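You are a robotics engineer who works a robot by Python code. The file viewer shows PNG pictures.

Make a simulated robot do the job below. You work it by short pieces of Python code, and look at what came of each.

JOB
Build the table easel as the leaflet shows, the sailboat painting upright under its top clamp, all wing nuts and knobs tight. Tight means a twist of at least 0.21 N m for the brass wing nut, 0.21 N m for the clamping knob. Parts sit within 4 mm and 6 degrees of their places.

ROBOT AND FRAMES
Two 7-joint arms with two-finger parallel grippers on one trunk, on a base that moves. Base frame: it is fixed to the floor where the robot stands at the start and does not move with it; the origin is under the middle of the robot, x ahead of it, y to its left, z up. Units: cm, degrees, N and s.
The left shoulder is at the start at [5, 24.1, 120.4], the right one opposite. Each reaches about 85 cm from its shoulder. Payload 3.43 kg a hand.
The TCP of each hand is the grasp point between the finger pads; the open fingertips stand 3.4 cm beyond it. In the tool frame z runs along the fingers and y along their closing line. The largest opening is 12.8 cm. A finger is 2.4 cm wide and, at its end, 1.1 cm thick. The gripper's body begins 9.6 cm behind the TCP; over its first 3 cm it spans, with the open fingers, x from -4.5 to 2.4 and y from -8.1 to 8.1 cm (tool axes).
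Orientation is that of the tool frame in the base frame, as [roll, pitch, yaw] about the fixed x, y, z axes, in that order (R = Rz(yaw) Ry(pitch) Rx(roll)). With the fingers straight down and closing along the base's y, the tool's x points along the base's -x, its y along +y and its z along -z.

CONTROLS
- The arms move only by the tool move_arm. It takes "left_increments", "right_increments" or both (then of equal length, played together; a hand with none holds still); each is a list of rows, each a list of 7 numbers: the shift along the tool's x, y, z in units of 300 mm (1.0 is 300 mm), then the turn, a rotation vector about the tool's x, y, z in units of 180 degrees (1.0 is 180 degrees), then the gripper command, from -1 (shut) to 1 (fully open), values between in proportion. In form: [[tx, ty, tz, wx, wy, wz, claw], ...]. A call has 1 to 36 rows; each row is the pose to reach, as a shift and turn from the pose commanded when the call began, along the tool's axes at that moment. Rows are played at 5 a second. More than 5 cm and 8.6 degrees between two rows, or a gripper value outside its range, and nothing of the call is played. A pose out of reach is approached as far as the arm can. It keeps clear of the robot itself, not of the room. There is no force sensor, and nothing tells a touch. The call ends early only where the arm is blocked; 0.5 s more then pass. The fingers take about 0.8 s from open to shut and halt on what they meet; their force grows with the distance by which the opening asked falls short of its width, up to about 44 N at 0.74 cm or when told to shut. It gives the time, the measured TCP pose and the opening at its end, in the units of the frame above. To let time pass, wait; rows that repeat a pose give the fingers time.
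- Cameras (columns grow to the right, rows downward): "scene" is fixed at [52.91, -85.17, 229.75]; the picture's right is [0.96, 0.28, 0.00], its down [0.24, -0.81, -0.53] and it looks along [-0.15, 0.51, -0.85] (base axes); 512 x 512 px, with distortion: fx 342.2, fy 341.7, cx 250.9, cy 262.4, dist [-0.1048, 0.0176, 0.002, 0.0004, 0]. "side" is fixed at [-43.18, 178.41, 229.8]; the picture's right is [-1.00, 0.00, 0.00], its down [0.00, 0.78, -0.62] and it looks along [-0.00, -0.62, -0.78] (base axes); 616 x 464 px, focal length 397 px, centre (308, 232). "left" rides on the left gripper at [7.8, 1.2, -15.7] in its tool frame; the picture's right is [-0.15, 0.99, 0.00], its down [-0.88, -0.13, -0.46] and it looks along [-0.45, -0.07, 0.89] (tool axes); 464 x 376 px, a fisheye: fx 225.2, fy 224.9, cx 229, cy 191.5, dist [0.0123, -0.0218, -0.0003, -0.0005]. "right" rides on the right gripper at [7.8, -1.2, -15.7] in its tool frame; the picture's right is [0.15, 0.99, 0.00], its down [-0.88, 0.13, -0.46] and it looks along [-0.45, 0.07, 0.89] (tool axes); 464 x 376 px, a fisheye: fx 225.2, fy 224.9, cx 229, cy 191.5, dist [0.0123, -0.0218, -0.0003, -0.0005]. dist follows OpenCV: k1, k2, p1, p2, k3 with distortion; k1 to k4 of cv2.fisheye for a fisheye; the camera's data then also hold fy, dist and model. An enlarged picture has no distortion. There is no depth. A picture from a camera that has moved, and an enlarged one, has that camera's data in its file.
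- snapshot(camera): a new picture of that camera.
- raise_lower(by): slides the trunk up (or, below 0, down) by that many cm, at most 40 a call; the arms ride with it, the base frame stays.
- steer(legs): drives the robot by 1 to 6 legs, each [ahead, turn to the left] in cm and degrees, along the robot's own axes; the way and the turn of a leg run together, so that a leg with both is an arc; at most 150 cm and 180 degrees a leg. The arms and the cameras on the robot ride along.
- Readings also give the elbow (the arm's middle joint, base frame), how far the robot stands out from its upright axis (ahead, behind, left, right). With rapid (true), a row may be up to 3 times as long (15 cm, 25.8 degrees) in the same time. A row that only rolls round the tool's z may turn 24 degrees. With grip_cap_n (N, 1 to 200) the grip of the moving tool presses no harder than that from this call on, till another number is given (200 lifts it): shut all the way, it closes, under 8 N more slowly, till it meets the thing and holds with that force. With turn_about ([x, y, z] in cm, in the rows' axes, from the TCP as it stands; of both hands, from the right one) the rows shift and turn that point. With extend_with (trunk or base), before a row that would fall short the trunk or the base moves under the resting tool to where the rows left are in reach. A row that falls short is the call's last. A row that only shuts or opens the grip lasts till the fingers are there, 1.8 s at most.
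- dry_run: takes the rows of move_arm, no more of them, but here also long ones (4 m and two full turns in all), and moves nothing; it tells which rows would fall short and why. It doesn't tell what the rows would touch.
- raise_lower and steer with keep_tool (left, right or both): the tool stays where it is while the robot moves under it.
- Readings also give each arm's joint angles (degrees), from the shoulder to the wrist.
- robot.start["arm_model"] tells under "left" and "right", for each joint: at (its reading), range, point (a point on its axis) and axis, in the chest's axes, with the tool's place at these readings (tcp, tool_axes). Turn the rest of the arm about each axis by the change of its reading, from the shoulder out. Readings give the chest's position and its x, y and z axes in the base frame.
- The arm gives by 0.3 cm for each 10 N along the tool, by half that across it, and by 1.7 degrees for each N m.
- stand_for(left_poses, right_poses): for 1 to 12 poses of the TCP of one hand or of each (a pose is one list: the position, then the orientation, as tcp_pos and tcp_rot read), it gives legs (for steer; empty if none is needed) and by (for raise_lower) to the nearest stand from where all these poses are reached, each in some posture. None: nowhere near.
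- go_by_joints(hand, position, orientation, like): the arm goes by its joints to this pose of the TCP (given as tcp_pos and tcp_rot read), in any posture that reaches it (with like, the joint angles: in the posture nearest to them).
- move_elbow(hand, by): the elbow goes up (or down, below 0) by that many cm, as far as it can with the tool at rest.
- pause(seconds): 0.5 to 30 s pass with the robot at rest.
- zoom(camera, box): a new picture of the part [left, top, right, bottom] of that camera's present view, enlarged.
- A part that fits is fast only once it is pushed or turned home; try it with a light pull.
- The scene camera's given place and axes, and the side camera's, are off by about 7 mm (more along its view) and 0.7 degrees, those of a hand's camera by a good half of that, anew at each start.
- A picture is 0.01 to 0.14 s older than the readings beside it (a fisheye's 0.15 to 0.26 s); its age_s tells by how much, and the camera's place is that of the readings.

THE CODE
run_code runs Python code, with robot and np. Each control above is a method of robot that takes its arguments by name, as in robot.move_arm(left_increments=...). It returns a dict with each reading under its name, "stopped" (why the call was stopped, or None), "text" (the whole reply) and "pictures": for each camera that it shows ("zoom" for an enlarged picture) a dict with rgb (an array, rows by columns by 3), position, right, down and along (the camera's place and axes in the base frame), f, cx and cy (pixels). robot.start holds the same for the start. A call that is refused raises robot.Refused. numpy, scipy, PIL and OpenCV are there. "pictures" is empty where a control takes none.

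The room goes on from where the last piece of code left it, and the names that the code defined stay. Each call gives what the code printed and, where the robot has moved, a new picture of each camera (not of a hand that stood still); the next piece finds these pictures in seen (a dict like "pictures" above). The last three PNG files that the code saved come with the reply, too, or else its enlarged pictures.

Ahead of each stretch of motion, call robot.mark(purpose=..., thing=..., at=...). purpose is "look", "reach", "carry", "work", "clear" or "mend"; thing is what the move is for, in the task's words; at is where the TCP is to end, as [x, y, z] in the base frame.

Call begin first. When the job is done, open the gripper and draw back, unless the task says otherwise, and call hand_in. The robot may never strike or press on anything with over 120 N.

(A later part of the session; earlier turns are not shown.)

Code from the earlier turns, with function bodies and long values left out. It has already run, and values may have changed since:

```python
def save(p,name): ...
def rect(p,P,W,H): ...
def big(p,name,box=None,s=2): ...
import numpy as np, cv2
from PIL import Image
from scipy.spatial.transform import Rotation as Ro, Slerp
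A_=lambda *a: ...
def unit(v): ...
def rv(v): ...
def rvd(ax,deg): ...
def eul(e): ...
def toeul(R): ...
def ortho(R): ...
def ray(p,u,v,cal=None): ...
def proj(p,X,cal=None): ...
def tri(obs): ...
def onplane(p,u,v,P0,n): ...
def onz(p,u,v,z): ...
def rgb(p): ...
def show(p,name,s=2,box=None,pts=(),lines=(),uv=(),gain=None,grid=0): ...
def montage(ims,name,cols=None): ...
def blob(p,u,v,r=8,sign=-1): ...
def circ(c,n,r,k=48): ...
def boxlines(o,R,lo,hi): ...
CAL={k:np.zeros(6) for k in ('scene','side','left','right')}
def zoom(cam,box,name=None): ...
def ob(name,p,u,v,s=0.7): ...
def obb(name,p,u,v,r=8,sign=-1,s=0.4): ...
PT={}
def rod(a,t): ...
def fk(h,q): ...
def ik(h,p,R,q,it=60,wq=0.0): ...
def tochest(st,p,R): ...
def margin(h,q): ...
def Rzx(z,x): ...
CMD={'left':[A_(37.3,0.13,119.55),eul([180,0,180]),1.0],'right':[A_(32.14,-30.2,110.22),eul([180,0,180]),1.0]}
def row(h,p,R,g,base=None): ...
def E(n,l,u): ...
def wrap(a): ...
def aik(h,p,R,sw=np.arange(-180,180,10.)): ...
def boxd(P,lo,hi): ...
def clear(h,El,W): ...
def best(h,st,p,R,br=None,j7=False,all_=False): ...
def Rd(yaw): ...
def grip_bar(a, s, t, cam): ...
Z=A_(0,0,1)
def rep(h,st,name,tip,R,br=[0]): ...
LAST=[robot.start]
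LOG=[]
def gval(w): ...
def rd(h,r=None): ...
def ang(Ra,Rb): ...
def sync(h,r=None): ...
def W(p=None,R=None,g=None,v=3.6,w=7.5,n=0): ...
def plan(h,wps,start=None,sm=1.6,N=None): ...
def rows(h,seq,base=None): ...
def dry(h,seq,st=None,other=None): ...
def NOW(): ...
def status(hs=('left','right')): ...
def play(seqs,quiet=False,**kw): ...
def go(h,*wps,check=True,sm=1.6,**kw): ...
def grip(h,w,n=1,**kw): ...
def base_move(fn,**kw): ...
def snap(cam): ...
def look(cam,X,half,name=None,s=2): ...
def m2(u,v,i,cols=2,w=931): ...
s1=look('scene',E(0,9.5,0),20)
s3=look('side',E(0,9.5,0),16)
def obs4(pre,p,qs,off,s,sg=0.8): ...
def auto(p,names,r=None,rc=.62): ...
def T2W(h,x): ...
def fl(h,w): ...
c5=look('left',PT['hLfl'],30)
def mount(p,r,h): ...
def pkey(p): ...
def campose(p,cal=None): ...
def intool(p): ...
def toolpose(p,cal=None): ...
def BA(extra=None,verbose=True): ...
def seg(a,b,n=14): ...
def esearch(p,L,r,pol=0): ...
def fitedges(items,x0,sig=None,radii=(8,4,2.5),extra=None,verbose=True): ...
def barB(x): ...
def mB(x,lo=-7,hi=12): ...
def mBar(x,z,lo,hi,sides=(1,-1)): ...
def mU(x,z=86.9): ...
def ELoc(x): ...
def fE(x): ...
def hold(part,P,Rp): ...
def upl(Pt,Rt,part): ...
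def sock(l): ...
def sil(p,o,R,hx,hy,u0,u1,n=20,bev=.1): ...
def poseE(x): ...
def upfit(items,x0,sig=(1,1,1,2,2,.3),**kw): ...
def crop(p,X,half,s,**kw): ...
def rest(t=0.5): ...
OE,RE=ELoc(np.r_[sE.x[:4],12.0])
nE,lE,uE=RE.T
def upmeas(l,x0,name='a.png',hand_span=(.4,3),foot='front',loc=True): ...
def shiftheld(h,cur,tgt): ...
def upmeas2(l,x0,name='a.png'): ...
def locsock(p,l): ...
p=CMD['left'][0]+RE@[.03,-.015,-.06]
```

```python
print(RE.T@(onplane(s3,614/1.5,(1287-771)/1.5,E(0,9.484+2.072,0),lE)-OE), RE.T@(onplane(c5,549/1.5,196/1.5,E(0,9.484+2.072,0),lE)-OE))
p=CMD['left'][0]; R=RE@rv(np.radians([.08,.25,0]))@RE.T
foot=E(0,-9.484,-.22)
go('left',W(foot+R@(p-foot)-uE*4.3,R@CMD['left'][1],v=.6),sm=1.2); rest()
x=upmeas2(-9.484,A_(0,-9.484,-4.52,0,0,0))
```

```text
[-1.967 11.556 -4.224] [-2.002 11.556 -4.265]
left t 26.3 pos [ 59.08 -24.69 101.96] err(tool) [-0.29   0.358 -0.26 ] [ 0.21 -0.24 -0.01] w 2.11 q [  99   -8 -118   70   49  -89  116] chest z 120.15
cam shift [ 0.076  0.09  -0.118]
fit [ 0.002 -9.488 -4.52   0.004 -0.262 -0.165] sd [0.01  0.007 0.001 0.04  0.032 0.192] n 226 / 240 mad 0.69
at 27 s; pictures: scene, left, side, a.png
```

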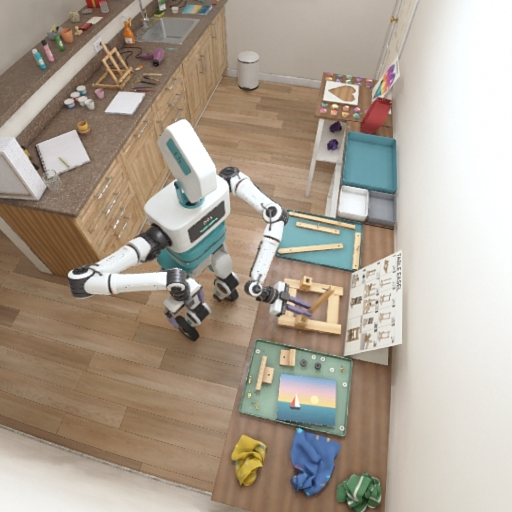

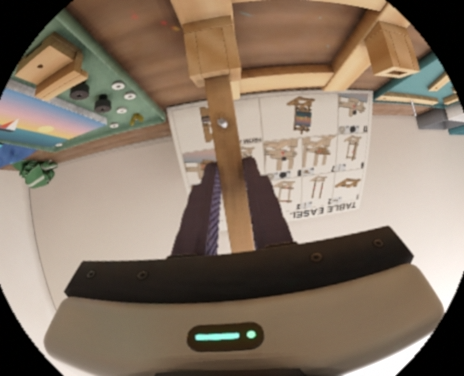

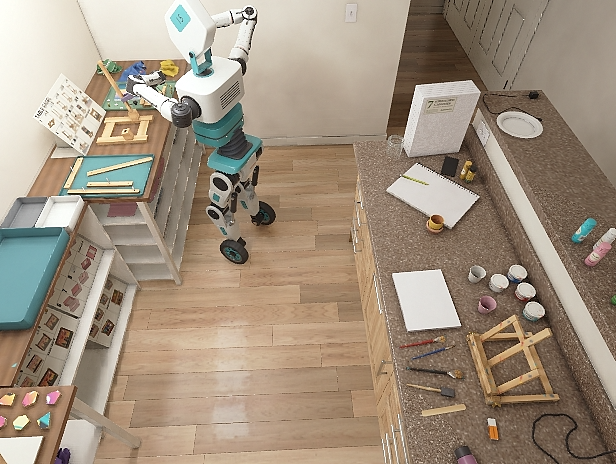

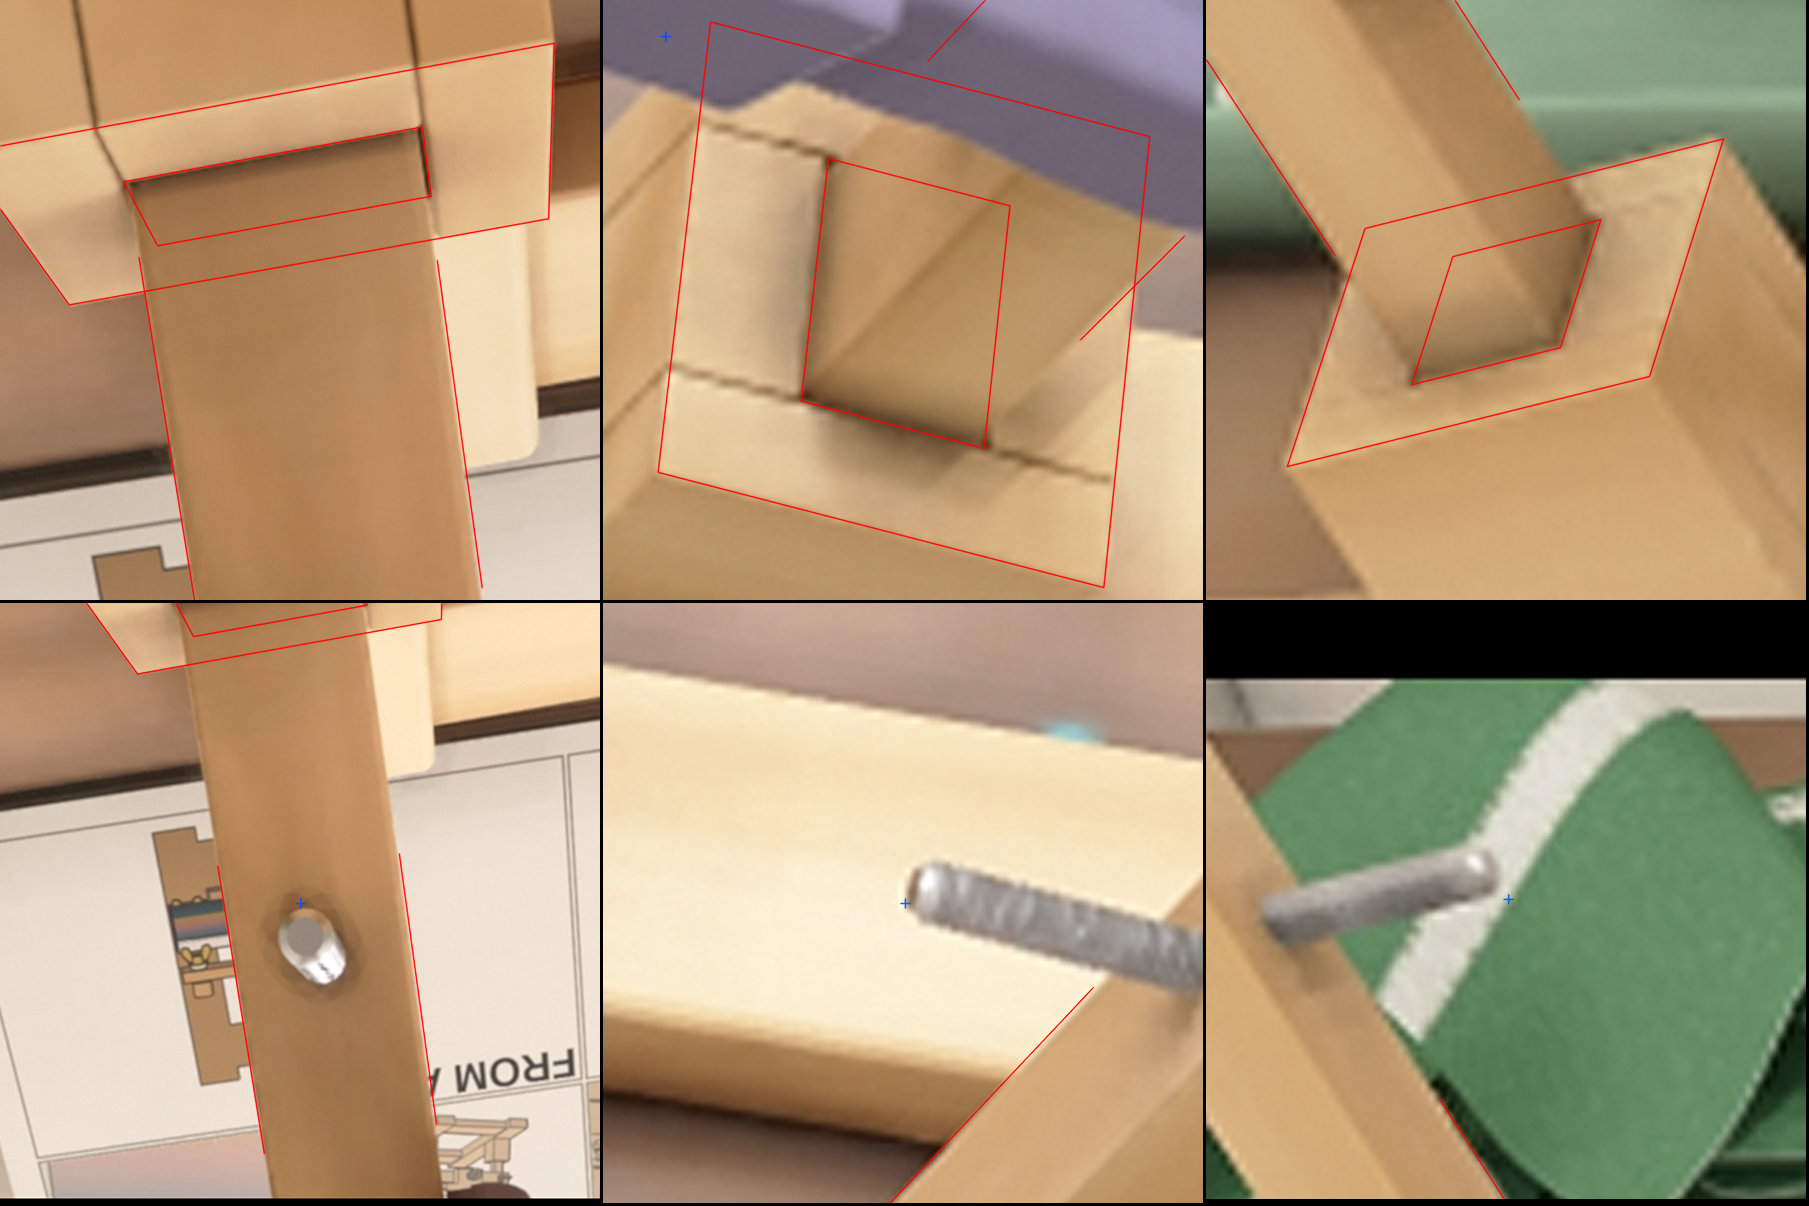

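```python
def shiftpx(p,q,X,half=25):
    """sub-pixel shift of the patch round X between two pictures with the same box"""
    u,v=proj(p,X); u=int(u);v=int(v); a=rgb(p).astype(np.float32).mean(2); b=rgb(q).astype(np.float32).mean(2)
    t=a[v-half:v+half,u-half:u+half]; w=np.float32([[1,0,u-half],[0,1,v-half]])
    r=cv2.matchTemplate(b,t,cv2.TM_CCOEFF_NORMED); y,x_=np.unravel_index(r.argmax(),r.shape); w[0,2]=x_;w[1,2]=y
    cc,w=cv2.findTransformECC(t,b,w,cv2.MOTION_TRANSLATION,(3,50,1e-5),None,3); return np.round(w[:,2]-[u-half,v-half],2),round(cc,3)
k1=look('side',E(0,-9.484,2),16); k1b=look('side',E(0,-9.484,24),20)
ppress=CMD['left'][0].copy()
robot.mark(purpose='work',thing='upright',at=[float(v) for v in ppress+uE*.65])
go('left',W(ppress+uE*.65,v=.3),sm=.8); rest()
k2=look('side',E(0,-9.484,2),16); k2b=look('side',E(0,-9.484,24),20)
print('socket',shiftpx(k1,k2,E(-2,-7.4,0)),'stud',shiftpx(k1b,k2b,E(-2.5,-9.484,29.2),14),k1['f'],k1b['f'])
```

```text
left t 27.7 pos [ 59.29 -24.72 102.24] err(tool) [-0.005  0.308 -0.035] [ 0.21  0.16 -0.01] w 2.11 q [  99   -8 -118   70   49  -89  116] chest z 120.19
socket (array([ 0.07, -0.04]), 0.998) stud (array([ 2.13, -6.81]), 0.863) 5753.7 4603.0
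at 28 s; pictures: scene, side, 260_zoom.png, 263_zoom.png, 264_zoom.png
```

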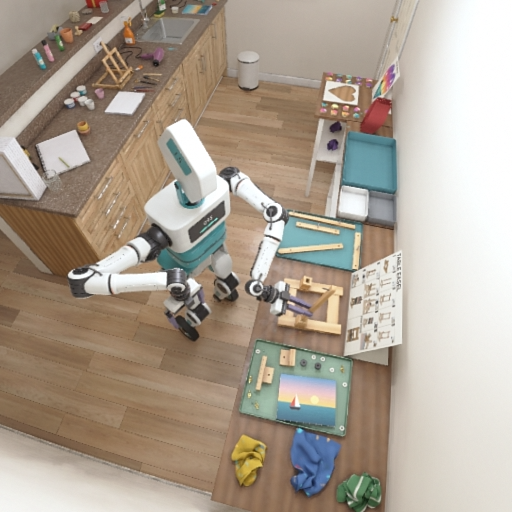

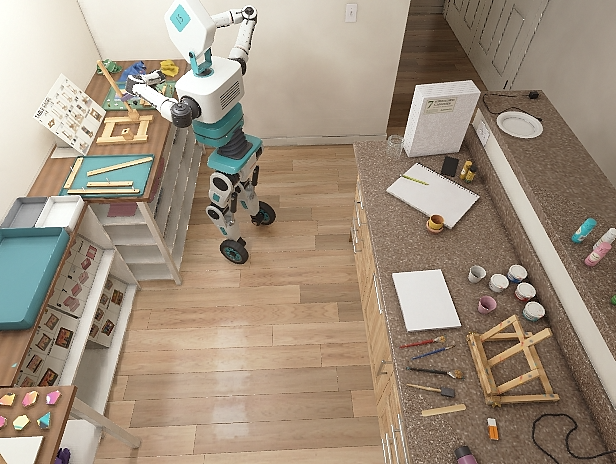

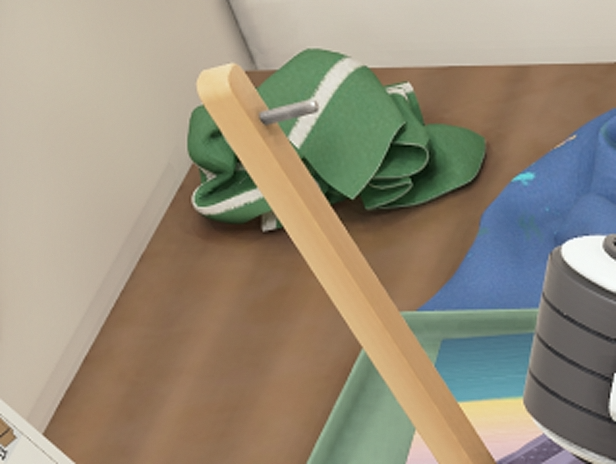

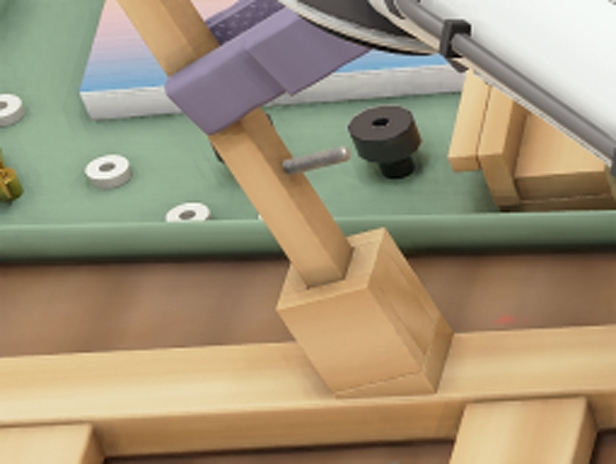

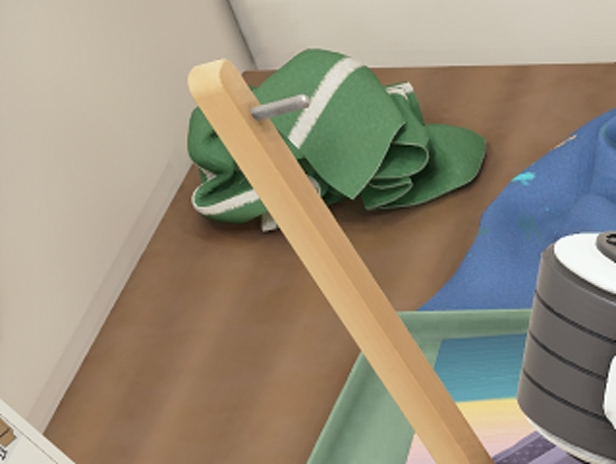

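```python
def track(h,seq,st=None,q=None,step=3):
    st=st or NOW(); q=A_(LAST[0][h+'_joint angles']) if q is None else q; out=[]
    for p,R,g in seq:
        q,n=ik(h,*tochest(st,p,R),q,it=15); out.append(np.r_[q,n])
    return np.array(out)
def dummy(): Image.new('RGB',(8,8)).save('a.png')
go('left',W(ppress+uE*.17,v=.3),sm=.8)
aA=unit((PT['Atop']-PT['Alow'])*[1,1,0]); RA=grip_bar(aA,Z,25,1); tipA=A_(*PT['Alow'][:2],85.95)+aA*1.1; gA=tipA-3.4*RA[:,2]
robot.mark(purpose='clear',thing='upright',at=[float(v) for v in CMD['left'][0]-nE*7])
grip('left',3.6)
CMD['left'][0]=CMD['left'][0]+RE@[-.1,.4,0]     # running offset between my sum of commands and the true place
p=CMD['left'][0]
robot.mark(purpose='reach',thing='upright',at=[float(v) for v in gA])
go('left',W(p-nE*7,v=2.2),W(p-nE*9+[0,22,7],rvd([0,1,0],15)@CMD['left'][1]),W(gA+[-3,-2,11],RA),W(gA+[-1,0,6.5],v=2),sm=2.2); rest()
d1=look('left',tipA+[-1,0,1],50); d2=look('left',PT['Atop']+[3,0,-2],40); d3=look('left',PT['mt'],25); e7=zoom('scene',[275,195,365,285])
montage([show(p,None,1.3,pts=list(PT.values())) for p in (d1,d2,e7)],'a.png')
print(toolpose(d1)[0],CMD['left'][0])
```

```text
left t 28.9 pos [ 59.04 -24.71 101.91] err(tool) [-0.062  0.34  -0.231] [ 0.31 -0.04 -0.01] w 2.11 q [  99   -8 -118   70   49  -89  116] chest z 120.2
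left t 29.7 pos [ 58.99 -24.82 101.71] err(tool) [ 0.142  0.233 -0.193] [ 0.31 -0.04 -0.01] w 3.59 q [  99   -8 -118   70   49  -89  116] chest z 120.19
left t 35.3 pos [65.19 35.72 95.65] err(tool) [-0.163 -0.226 -0.055] [-0.  -0.1 -0. ] w 3.59 q [ 110   95 -114   97   75  -64   31] chest z 120.03
Traceback (most recent call last):
  File "code46", line 16, in <module>
    d1=look('left',tipA+[-1,0,1],50); d2=look('left',PT['Atop']+[3,0,-2],40); d3=look('left',PT['mt'],25); e7=zoom('scene',[275,195,365,285])
                                         ~~~~^^^^^^^^^^^^^^^^^^^^^^^^^^^^^^^
  File "code8", line 93, in zoom
    p=robot.zoom(camera=cam,box=[int(round(b)) for b in box])['pictures']['zoom']; p['cam']=cam
      ~~~~~~~~~~^^^^^^^^^^^^^^^^^^^^^^^^^^^^^^^^^^^^^^^^^^^^^
Refused: -23 is not a number from 0 to 376
at 36 s; pictures: scene, left, side, 272_zoom.png
```

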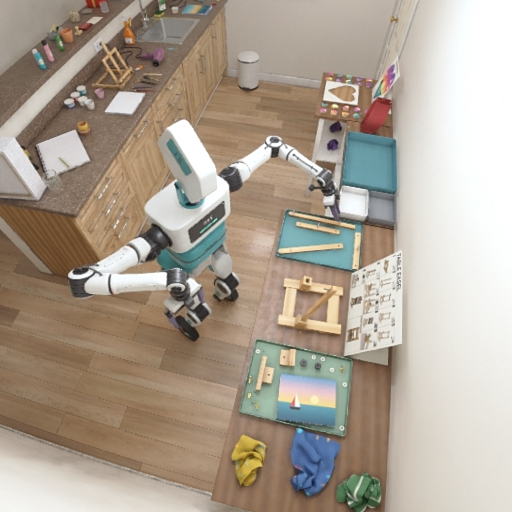

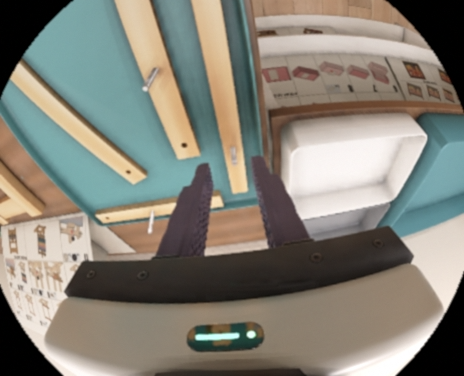

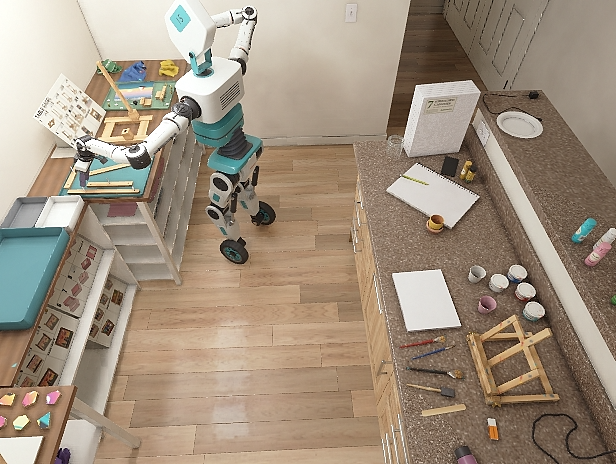

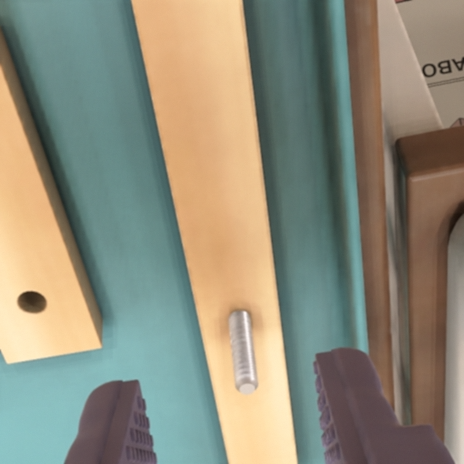

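```python
d3=look('left',PT['mb'],25); d4=look('left',PT['Alow']+[4,0,-2],35); d5=look('left',PT['r2l'],25)
ob('Alow',d1,247,388,.8); auto(d3,['mb']); s=BA(verbose=False); print(CAL[d1['_k']],PT['Alow'])
xA=fitedges([(p,lambda x:mBar(x,86.87,-7,1.5)) for p in (d1,)]+[(d4,lambda x:mBar(x,86.87,2,8))],[PT['Alow'][0],PT['Alow'][1],0.005,2.2],sig=[.01,1,1,1])
print('rim',onz(d1,352,250,86.9),onz(d1,338,50,86.9),'rail',onz(d1,101,347,85.3))
print(toolpose(d1)[0],CMD['left'][0],np.degrees(Ro.from_matrix(CMD['left'][1].T@toolpose(d1)[1]).as_rotvec()))
montage([show(p,None,1.3,pts=list(PT.values()),lines=mBar(xA,86.87,-7,8)) for p in (d1,d4,d3)],'a.png')
```

```text
mb 2.5 7.3; 
[-0.085 -0.    -0.042  0.     0.    -0.   ] [68.632 35.944 89.567]
fit [68.632 35.943  0.006  2.193] sd [0.014 0.002 0.    0.003] n 120 / 120 mad 0.1
rim [66.954 39.04  86.9  ] [61.743 38.866 86.9  ] rail [70.401 31.688 85.3  ]
[65.094 35.664 95.545] [65.064 35.945 95.531] [ 0.039 -0.164  0.082]
at 36 s; pictures: a.png
```

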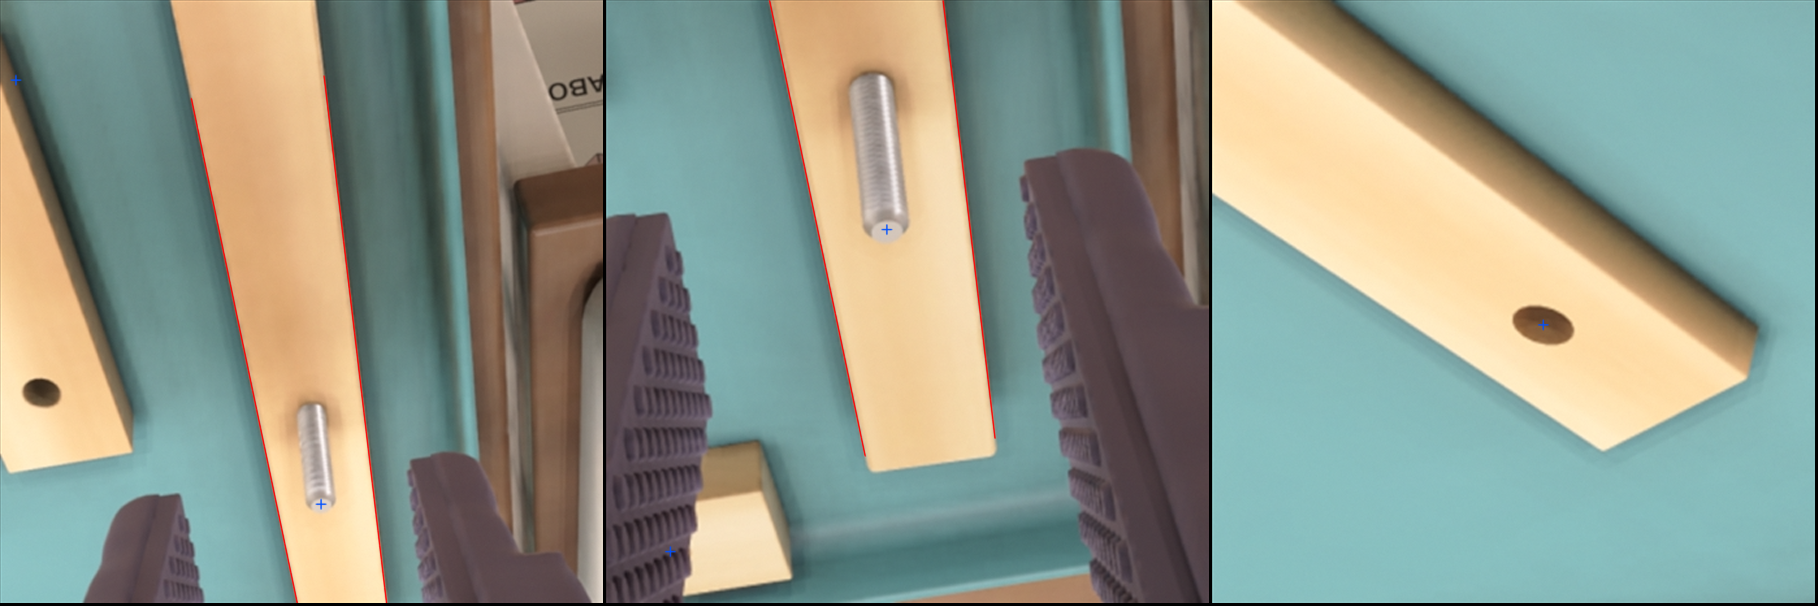

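```python
CMD['left'][0]=toolpose(d1)[0]; CMD['left'][2]=gval(3.0)
aA=-A_(np.cos(xA[2]),np.sin(xA[2]),0); RA=grip_bar(aA,Z,25,1); tipA=A_(xA[0],xA[1],85.95)+aA*1.1; gA=tipA-3.4*RA[:,2]
go('left',W(gA+[0,0,3],RA,v=1.2),W(gA,v=1.0))
grip('left',0); rest()
e8=look('left',tipA+[-3,0,1],45); e9=look('left',PT['mb'],25); e11=look('left',tipA+[7,0,1],25)
auto(e9,['mb']); s=BA(verbose=False)
def mUA(x,z=86.9):
    a=A_(np.cos(x[2]),np.sin(x[2]),0); b=np.cross(Z,a); o=A_(x[0],x[1],z); w=x[3]/2
    return [seg(o+a*lo+b*w*s-Z*.03,o+a*hi+b*w*s-Z*.03,30) for s in (1,-1) for lo,hi in ((.4,4),(11.5,17))]+[seg(o+b*.8-Z*.03,o-b*.8-Z*.03,10)]
xU=fitedges([(p,mUA) for p in (e8,e11)],[xA[0]+8.45,xA[1]+.05,np.pi+xA[2],2.19],sig=[1,1,1,.02],radii=(10,5,2.5))
Pt,Rt=toolpose(e8); a=A_(np.cos(xU[2]),np.sin(xU[2]),0)
UA=(Rt.T@(A_(xU[0],xU[1],86.1)-Pt),Rt.T@np.stack([-Z,np.cross(a,-Z),a],1)); print(UA,Pt,CMD['left'][0])
montage([show(p,None,1.3,lines=mUA(xU)) for p in (e8,e11)],'a.png')
```

```text
left t 37.6 pos [66.12 36.19 88.93] err(tool) [0.019 0.262 0.103] [ 0.   -0.    0.22] w 3.02 q [ 102   90 -120   91   75  -51   33] chest z 120.03
left t 38.4 pos [66.13 36.17 88.96] err(tool) [-0.003  0.242  0.08 ] [ 0.   -0.    0.22] w 2.14 q [ 102   90 -120   91   75  -51   34] chest z 120.03
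mb 4.5 9.5; 
fit [77.397 36.143  3.15   2.212] sd [0.008 0.002 0.    0.002] n 128 / 260 mad 0.07
(array([-8.888,  0.04 ,  7.49 ]), array([[ 0.426, -0.005,  0.905],
       [-0.001, -1.   , -0.005],
       [ 0.905,  0.001, -0.426]])) [66.164 36.057 89.087] [66.095 35.928 89.031]
at 39 s; pictures: scene, left, side, a.png
```

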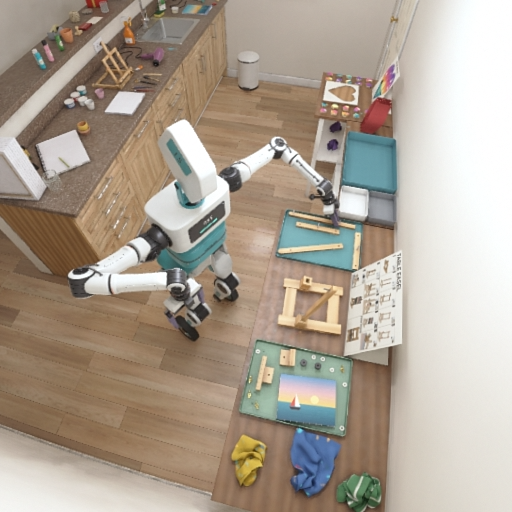

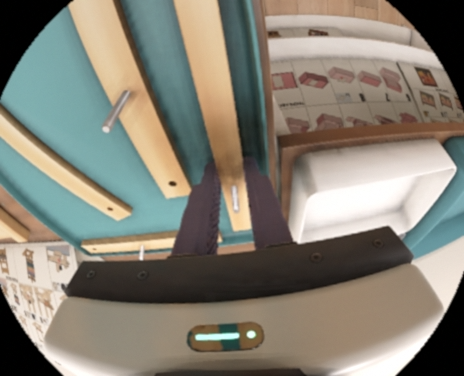

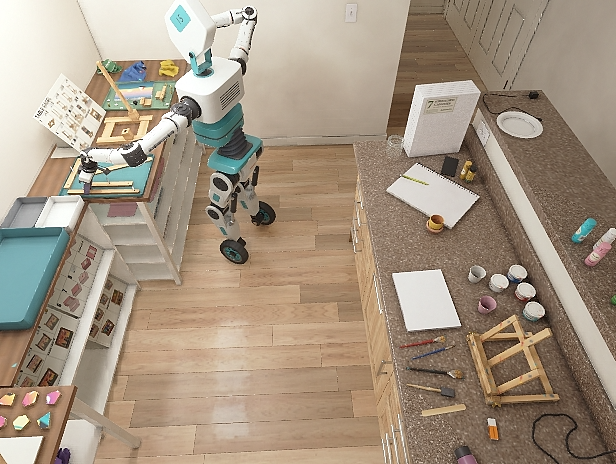

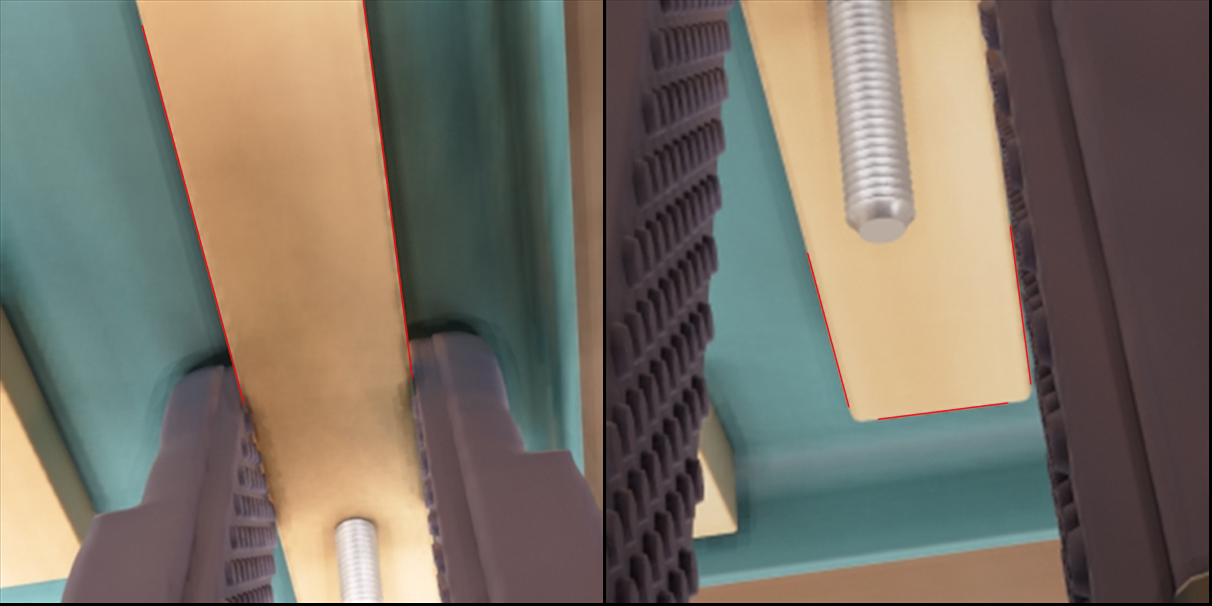

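```python
def rollpath(p0,R0,p1,R1,sgn,n=4,bulge=(0,0,0),ease=1.,**kw):
    """waypoints from pose 0 to pose 1: swing of the tool's z plus a roll about it in the given sense (0 = shortest)"""
    ax=np.cross(R0[:,2],R1[:,2]); th=np.arctan2(np.linalg.norm(ax),R0[:,2]@R1[:,2]); ax=unit(ax) if th>1e-6 else Z
    M=(rv(ax*th)@R0).T@R1; ro=np.degrees(np.arctan2(M[1,0],M[0,0]))
    if sgn and np.sign(ro)!=sgn: ro+=360*sgn
    return [W(A_(p0)+(A_(p1)-p0)*t+A_(bulge)*np.sin(np.pi*t),rv(ax*th*t**ease)@R0@rvd(Z,ro*t),**kw) for t in np.linspace(0,1,n+1)[1:]]
CMD['left'][0]=Pt.copy(); p0=Pt.copy()
pa,Ra=hold(UA,E(0,9.484,1.2),RE)
seq=plan('left',[W(p0+[0,0,10],v=2.2)]+rollpath(p0+[0,0,10],CMD['left'][1],pa+uE*6,Ra,+1,bulge=(-4,4,5))+[W(pa,v=2)],sm=2.5)
print(len(seq),dry('left',seq)); T=track('left',seq)
for (p,R,g),q in list(zip(seq,T))[::3]: print(p.round(1),(p+R@UA[0]).round(1),(p+R@(UA[0]+UA[1][:,2]*35.5)).round(1),q.round())
dummy()
```

```text
34 every row is in reach
[66.2 36.1 89.6] [77.4 36.2 86.6] [41.9 35.8 86.7] [ 103.   90. -119.   91.   76.  -52.   33.    0.]
[66.2 36.1 95.1] [77.4 36.2 92.1] [41.9 35.8 92.2] [ 108.   93. -113.   93.   77.  -62.   30.    0.]
[ 65.3  34.5 100.4] [76.5 33.4 97.5] [41.2 37.7 97.1] [ 112.   94. -108.   99.   75.  -72.   24.    0.]
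[ 63.   30.7 103.6] [ 73.4  26.4 100.8] [ 41.6  42.2 100.5] [ 114.   95. -105.  110.   71.  -77.   11.    0.]
[ 61.   26.6 106.4] [ 69.7  19.8 102.9] [ 44.7  44.8 105.6] [ 116.   93. -103.  119.   68.  -82.   -2.    0.]
[ 59.5  21.9 108.6] [ 66.1  13.7 103.7] [ 49.5  44.  111.9] [ 116.   88. -101.  125.   66.  -87.  -13.    0.]
[ 58.5  16.8 110.2] [ 62.8   8.4 103.5] [ 55.   39.5 118.8] [ 117.   79. -101.  129.   64.  -90.  -24.    0.]
[ 58.2  11.  111. ] [ 60.6   3.7 102.2] [ 60.4  30.7 125.2] [ 117.   67. -103.  128.   62.  -93.  -34.    0.]
[ 58.3   4.8 111.3] [ 59.3  -0.2 100.8] [ 64.4  18.7 130.5] [ 117.   53. -105.  125.   60.  -94.  -47.    0.]
[ 58.8  -1.8 111. ] [59.3 -3.7 99.5] [ 66.7   4.  133.4] [ 116.   39. -108.  117.   59.  -94.  -61.    0.]
[ 58.6  -5.7 108.3] [59.2 -5.7 96.7] [ 66.6  -5.  131.5] [ 113.   30. -112.  113.   56.  -93.  -67.    0.]
[ 57.9  -5.8 104.9] [58.5 -5.7 93.3] [ 65.8  -5.1 128.1] [ 110.   29. -114.  114.   52.  -93.  -63.    0.]
at 39 s; pictures: scene, side, a.png
```

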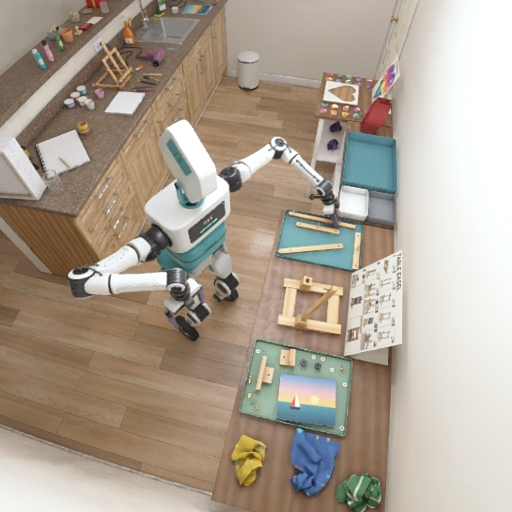

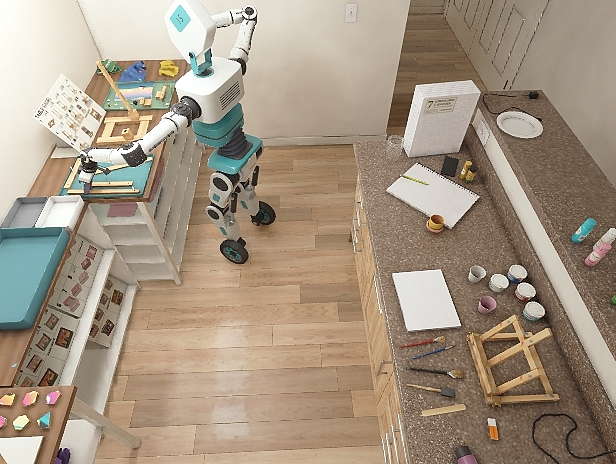

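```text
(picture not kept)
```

```python
robot.mark(purpose='carry',thing='upright',at=[float(v) for v in pa-uE*5.4])
play({'left':seq}); rest()
def crop(p,X,half,s,**kw):
    u,v=proj(p,X); return show(p,None,s,box=[int(u-half),int(v-half),int(u+half),int(v+half)],**kw)
m=E(0,9.484,0)
g1=look('left',m,24); g3=look('scene',m+uE*3,20); g4=look('side',m+uE*2,16); g5=look('left',m+uE*16,55); h1=look('scene',m+uE*26,25); h2=look('side',m+uE*26,20)
Pt,Rt=toolpose(g1); o=Pt+Rt@UA[0]; x0=np.r_[RE.T@(o-OE),np.degrees(Ro.from_matrix(RE.T@Rt@UA[1]).as_rotvec())]; print(x0)
L=upl(Pt,Rt,UA)+sock(9.484)
montage([show(p,None,1.05,lines=L) for p in (g1,g3,g4,g5,h1,h2)],'a.png',3)
```

```text
left t 46.1 pos [ 57.97  -5.98 105.04] err(tool) [ 0.109  0.186 -0.022] [-0.4   0.03  0.15] w 2.14 q [ 111   28 -115  114   52  -92  -62] chest z 120.4
[-0.113  9.383  1.171  0.143 -0.057 -0.235]
at 47 s; pictures: scene, left, side, a.png
```

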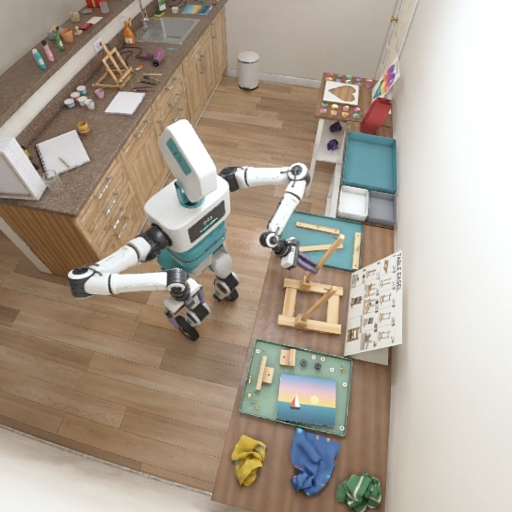

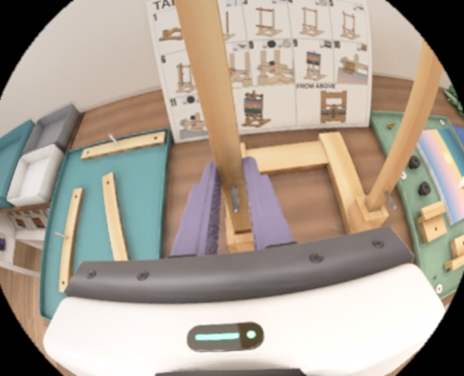

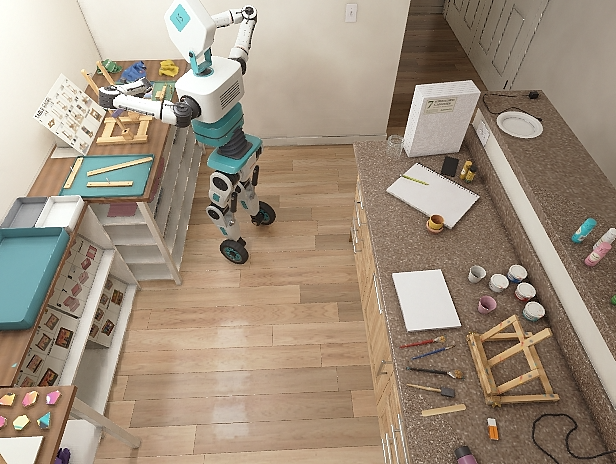

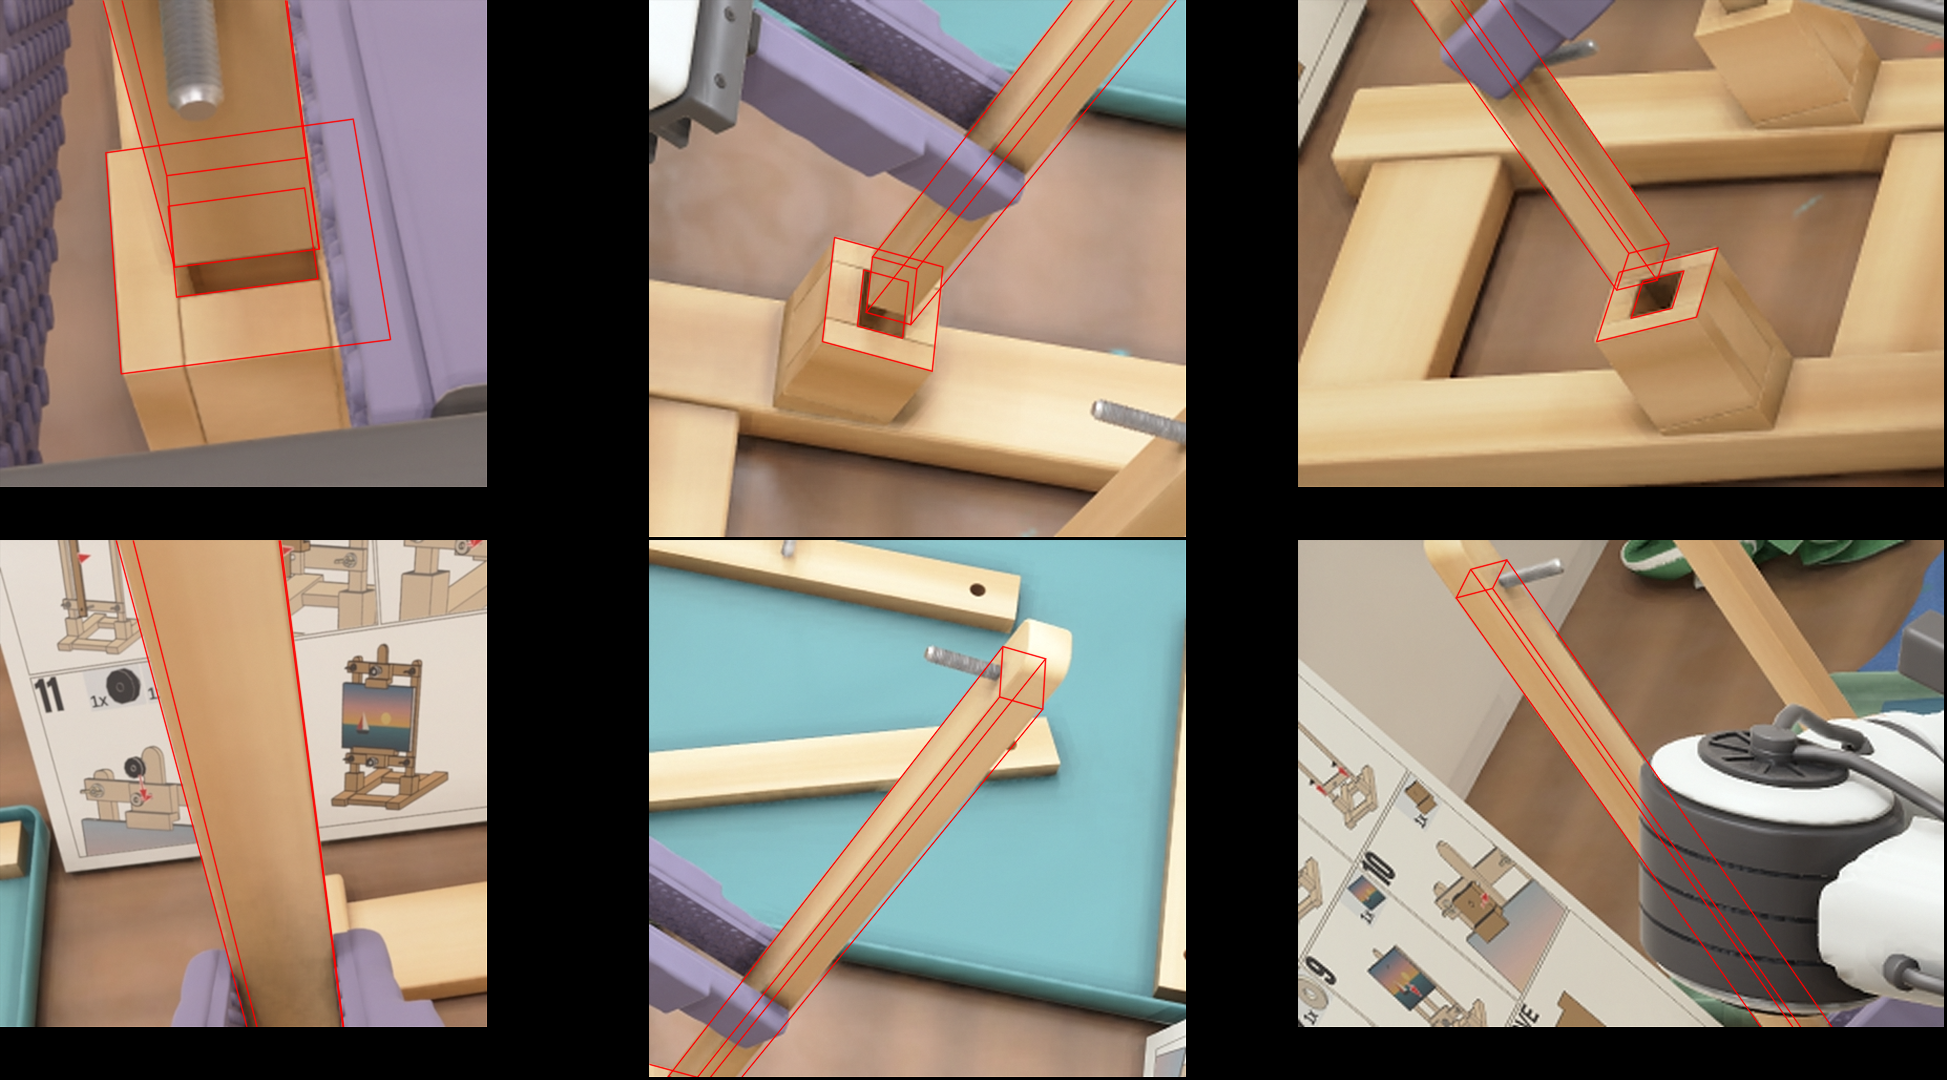

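```python
def locsockL(p,l=9.484):
    campose(p); k=p['_k']; d0=CAL.get(k,np.zeros(6)).copy()
    def fn(x):
        P=lambda a,b:E(a,l+b,0)-x
        return [seg(P(-.813,-.8),P(-.813,.7),12),seg(P(-1.977,-.9),P(-1.977,1.8),12),seg(P(-1.7,2.072),P(1.7,2.072),14)]
    x=fitedges([(p,fn)],np.zeros(3),sig=[.03,.03,.01],radii=(12,6,2.5),verbose=False); CAL[k]=d0+np.r_[x,0,0,0]; print('cam shift',x)
def upmeasL(x0,l=9.484):
    m=E(0,l,0); d_=max(0,-x0[2])
    a=look('left',m,24); c=look('scene',m+uE*3,20); d=look('side',m+uE*2,16); b=look('left',m+uE*16,55); e=look('scene',m+uE*26,25); f=look('side',m+uE*26,20)
    locsockL(a); ft=x0[2]>0
    x,its=upfit([(a,[(d_+.5,d_+2.2)],'front' if ft else None),(b,[(13,22)],None),(c,[(d_+2,d_+4)],None),(d,[(d_+1.8,6.5)],'left' if x0[2]>.1 else None),(e,[(18,31)],None),(f,[(27,32)],None)],x0,sig=(1,1,1 if ft else .001,2,2,.3),radii=(7,4,2.5))
    montage([crop(p,m,h,s_,lines=fn(x)+sock(l)) for (p,fn),h,s_ in ((its[0],150,2),(its[2],75,4),(its[3],75,4))],'a.png',3)
    return x
x=upmeasL(x0)
p,R=shiftheld('left',poseE(x),(E(0,9.484,.18),RE))
go('left',W(p,R,v=.4)); rest()
x=upmeasL(A_(0,9.484,.18,0,0,0))
```

```text
cam shift [0.014 0.022 0.001]
fit [-0.219  9.393  1.35   0.031  0.216  1.881] sd [0.005 0.005 0.02  0.02  0.017 0.256] n 228 / 260 mad 0.32
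left t 47.8 pos [ 57.75  -5.65 103.76] err(tool) [-0.035  0.029 -0.065] [-0.11 -0.09 -0.08] w 2.14 q [ 110   30 -116  116   50  -91  -61] chest z 120.4
cam shift [0.063 0.01  0.003]
fit [-0.076  9.485  0.299 -0.247  0.279 -1.808] sd [0.008 0.005 0.015 0.015 0.02  0.295] n 251 / 260 mad 0.42
at 48 s; pictures: scene, left, side, a.png
```

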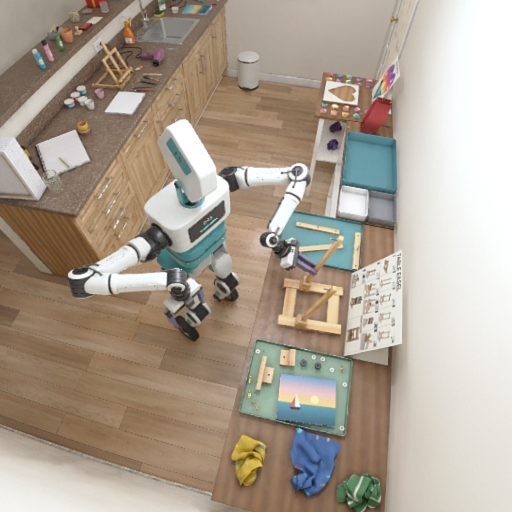

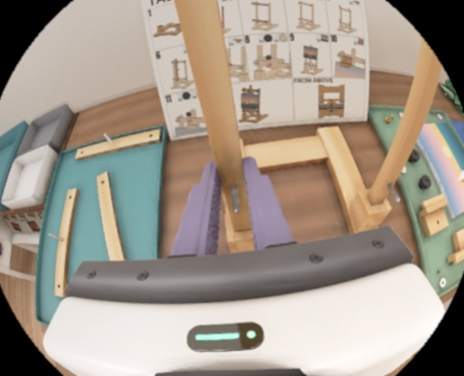

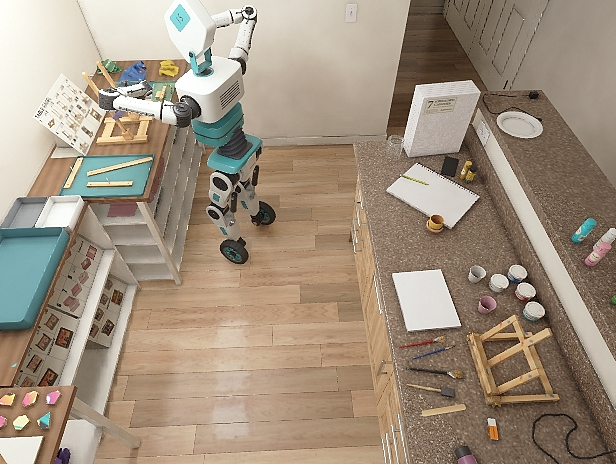

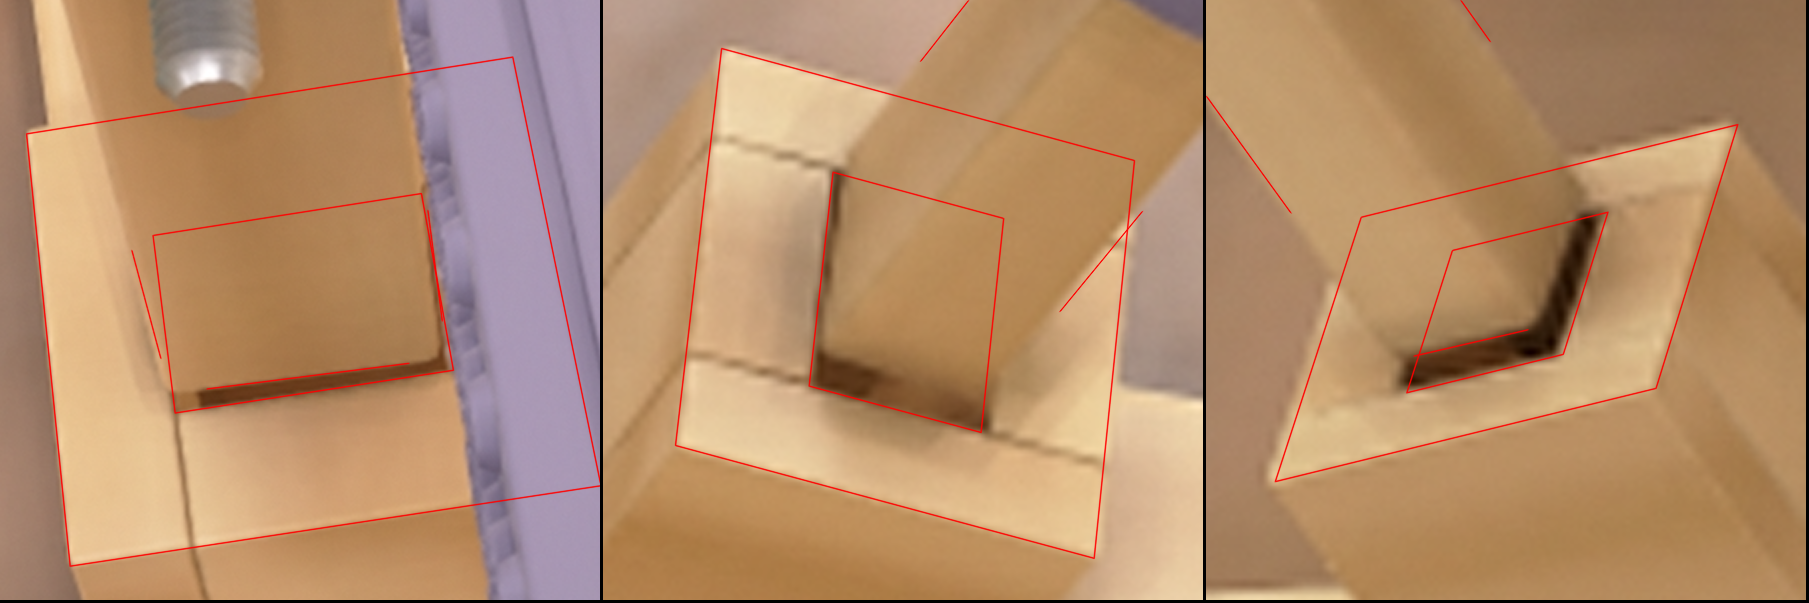

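```python
c=look('scene',m+uE*3,20); d=look('side',m+uE*2,16)
def sockedges(x,l,which):
    P=lambda a,b:E(a+x[0],l+b+x[1],x[2]); n_,l_=1.977,2.072
    D={'f':seg(P(-n_,-1.8),P(-n_,1.8)),'b':seg(P(n_,-1.8),P(n_,-.5),6),'bl':seg(P(n_,.6),P(n_,1.8),6),'l':seg(P(-1.7,l_),P(1.7,l_)),'lf':seg(P(-1.8,l_),P(-.8,l_),6),'r':seg(P(-1.7,-l_),P(1.7,-l_)),'rf':seg(P(-1.8,-l_),P(-.8,-l_),6),'if':seg(P(-.813,-.8),P(-.813,.8),8),'il':seg(P(-.6,1.11),P(.6,1.11),8),'ir':seg(P(-.6,-1.11),P(.6,-1.11),8)}
    return [D[k] for k in which]
for pc,pd in ((s1,s3),(c,d)):
    xs=fitedges([(pc,lambda x:sockedges(x,9.484,['f','b','lf','r','if','ir'])),(pd,lambda x:sockedges(x,9.484,['f','bl','l','rf','if','il']))],np.zeros(3),radii=(4,2.5))
Pt,Rt=toolpose(look('left',m,24)); o=Pt+Rt@UA[0]; print(np.r_[RE.T@(o-OE),np.degrees(Ro.from_matrix(RE.T@Rt@UA[1]).as_rotvec())])
show(c,'a.png',2,box=[150,200,350,400],lines=sockedges(xs,9.484,['f','b','lf','r','if','ir']));
```

```text
fit [ 0.028 -0.006  0.018] sd [0.007 0.007 0.007] n 112 / 112 mad 0.35
fit [ 0.033 -0.004  0.011] sd [0.008 0.008 0.008] n 111 / 112 mad 0.42
[ 0.073  9.506  0.043 -0.207  0.107 -1.833]
at 48 s; pictures: a.png
```

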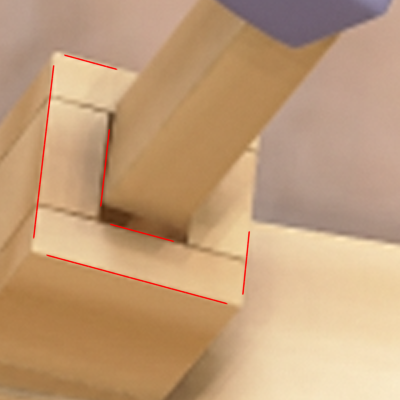

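```python
x[3:]=[-.22,.2,-1.85]
p,R=shiftheld('left',poseE(x),(E(0.015,9.48,.17),RE))
go('left',W(p,R,v=.15,w=1)); rest()
def upmeasL(x0,l=9.484):
    m=E(0,l,0); d_=max(0,-x0[2])
    a=look('left',m,24); c=look('scene',m+uE*3,20); d=look('side',m+uE*2,16); b=look('left',m+uE*16,55); e=look('scene',m+uE*26,25); f=look('side',m+uE*26,20)
    locsockL(a); ft=x0[2]>0
    x,its=upfit([(a,[(d_+.5,d_+2.2)],'front' if ft else None),(b,[(13,22)],None),(c,[(d_+2,d_+4)],None),(d,[(d_+1.8,6.5)],'left' if x0[2]>.1 else None),(e,[(18,31)],None),(f,[(27,32)],None)],x0,sig=(1,1,1 if ft else .001,2,2,.03),radii=(5,3.5,2.5))
    montage([crop(p,m,h,s_,lines=fn(x)+sock(l)) for (p,fn),h,s_ in ((its[0],150,2),(its[2],75,4),(its[3],75,4))]+[crop(p,m,h,s_) for (p,fn),h,s_ in ((its[0],150,2),(its[2],75,4),(its[3],75,4))],'a.png',3)
    return x
x=upmeasL(A_(0,9.484,.17,0,0,0))
```

```text
left t 49.3 pos [ 57.71  -5.72 103.62] err(tool) [-0.071 -0.043 -0.122] [-0.18  0.32  0.19] w 2.14 q [ 109   28 -117  115   50  -92  -60] chest z 120.4
cam shift [0.085 0.076 0.004]
fit [ 0.067  9.536  0.038  0.185 -0.468  0.016] sd [0.007 0.003 0.016 0.017 0.02  0.055] n 248 / 260 mad 0.44
at 50 s; pictures: scene, side, a.png
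```

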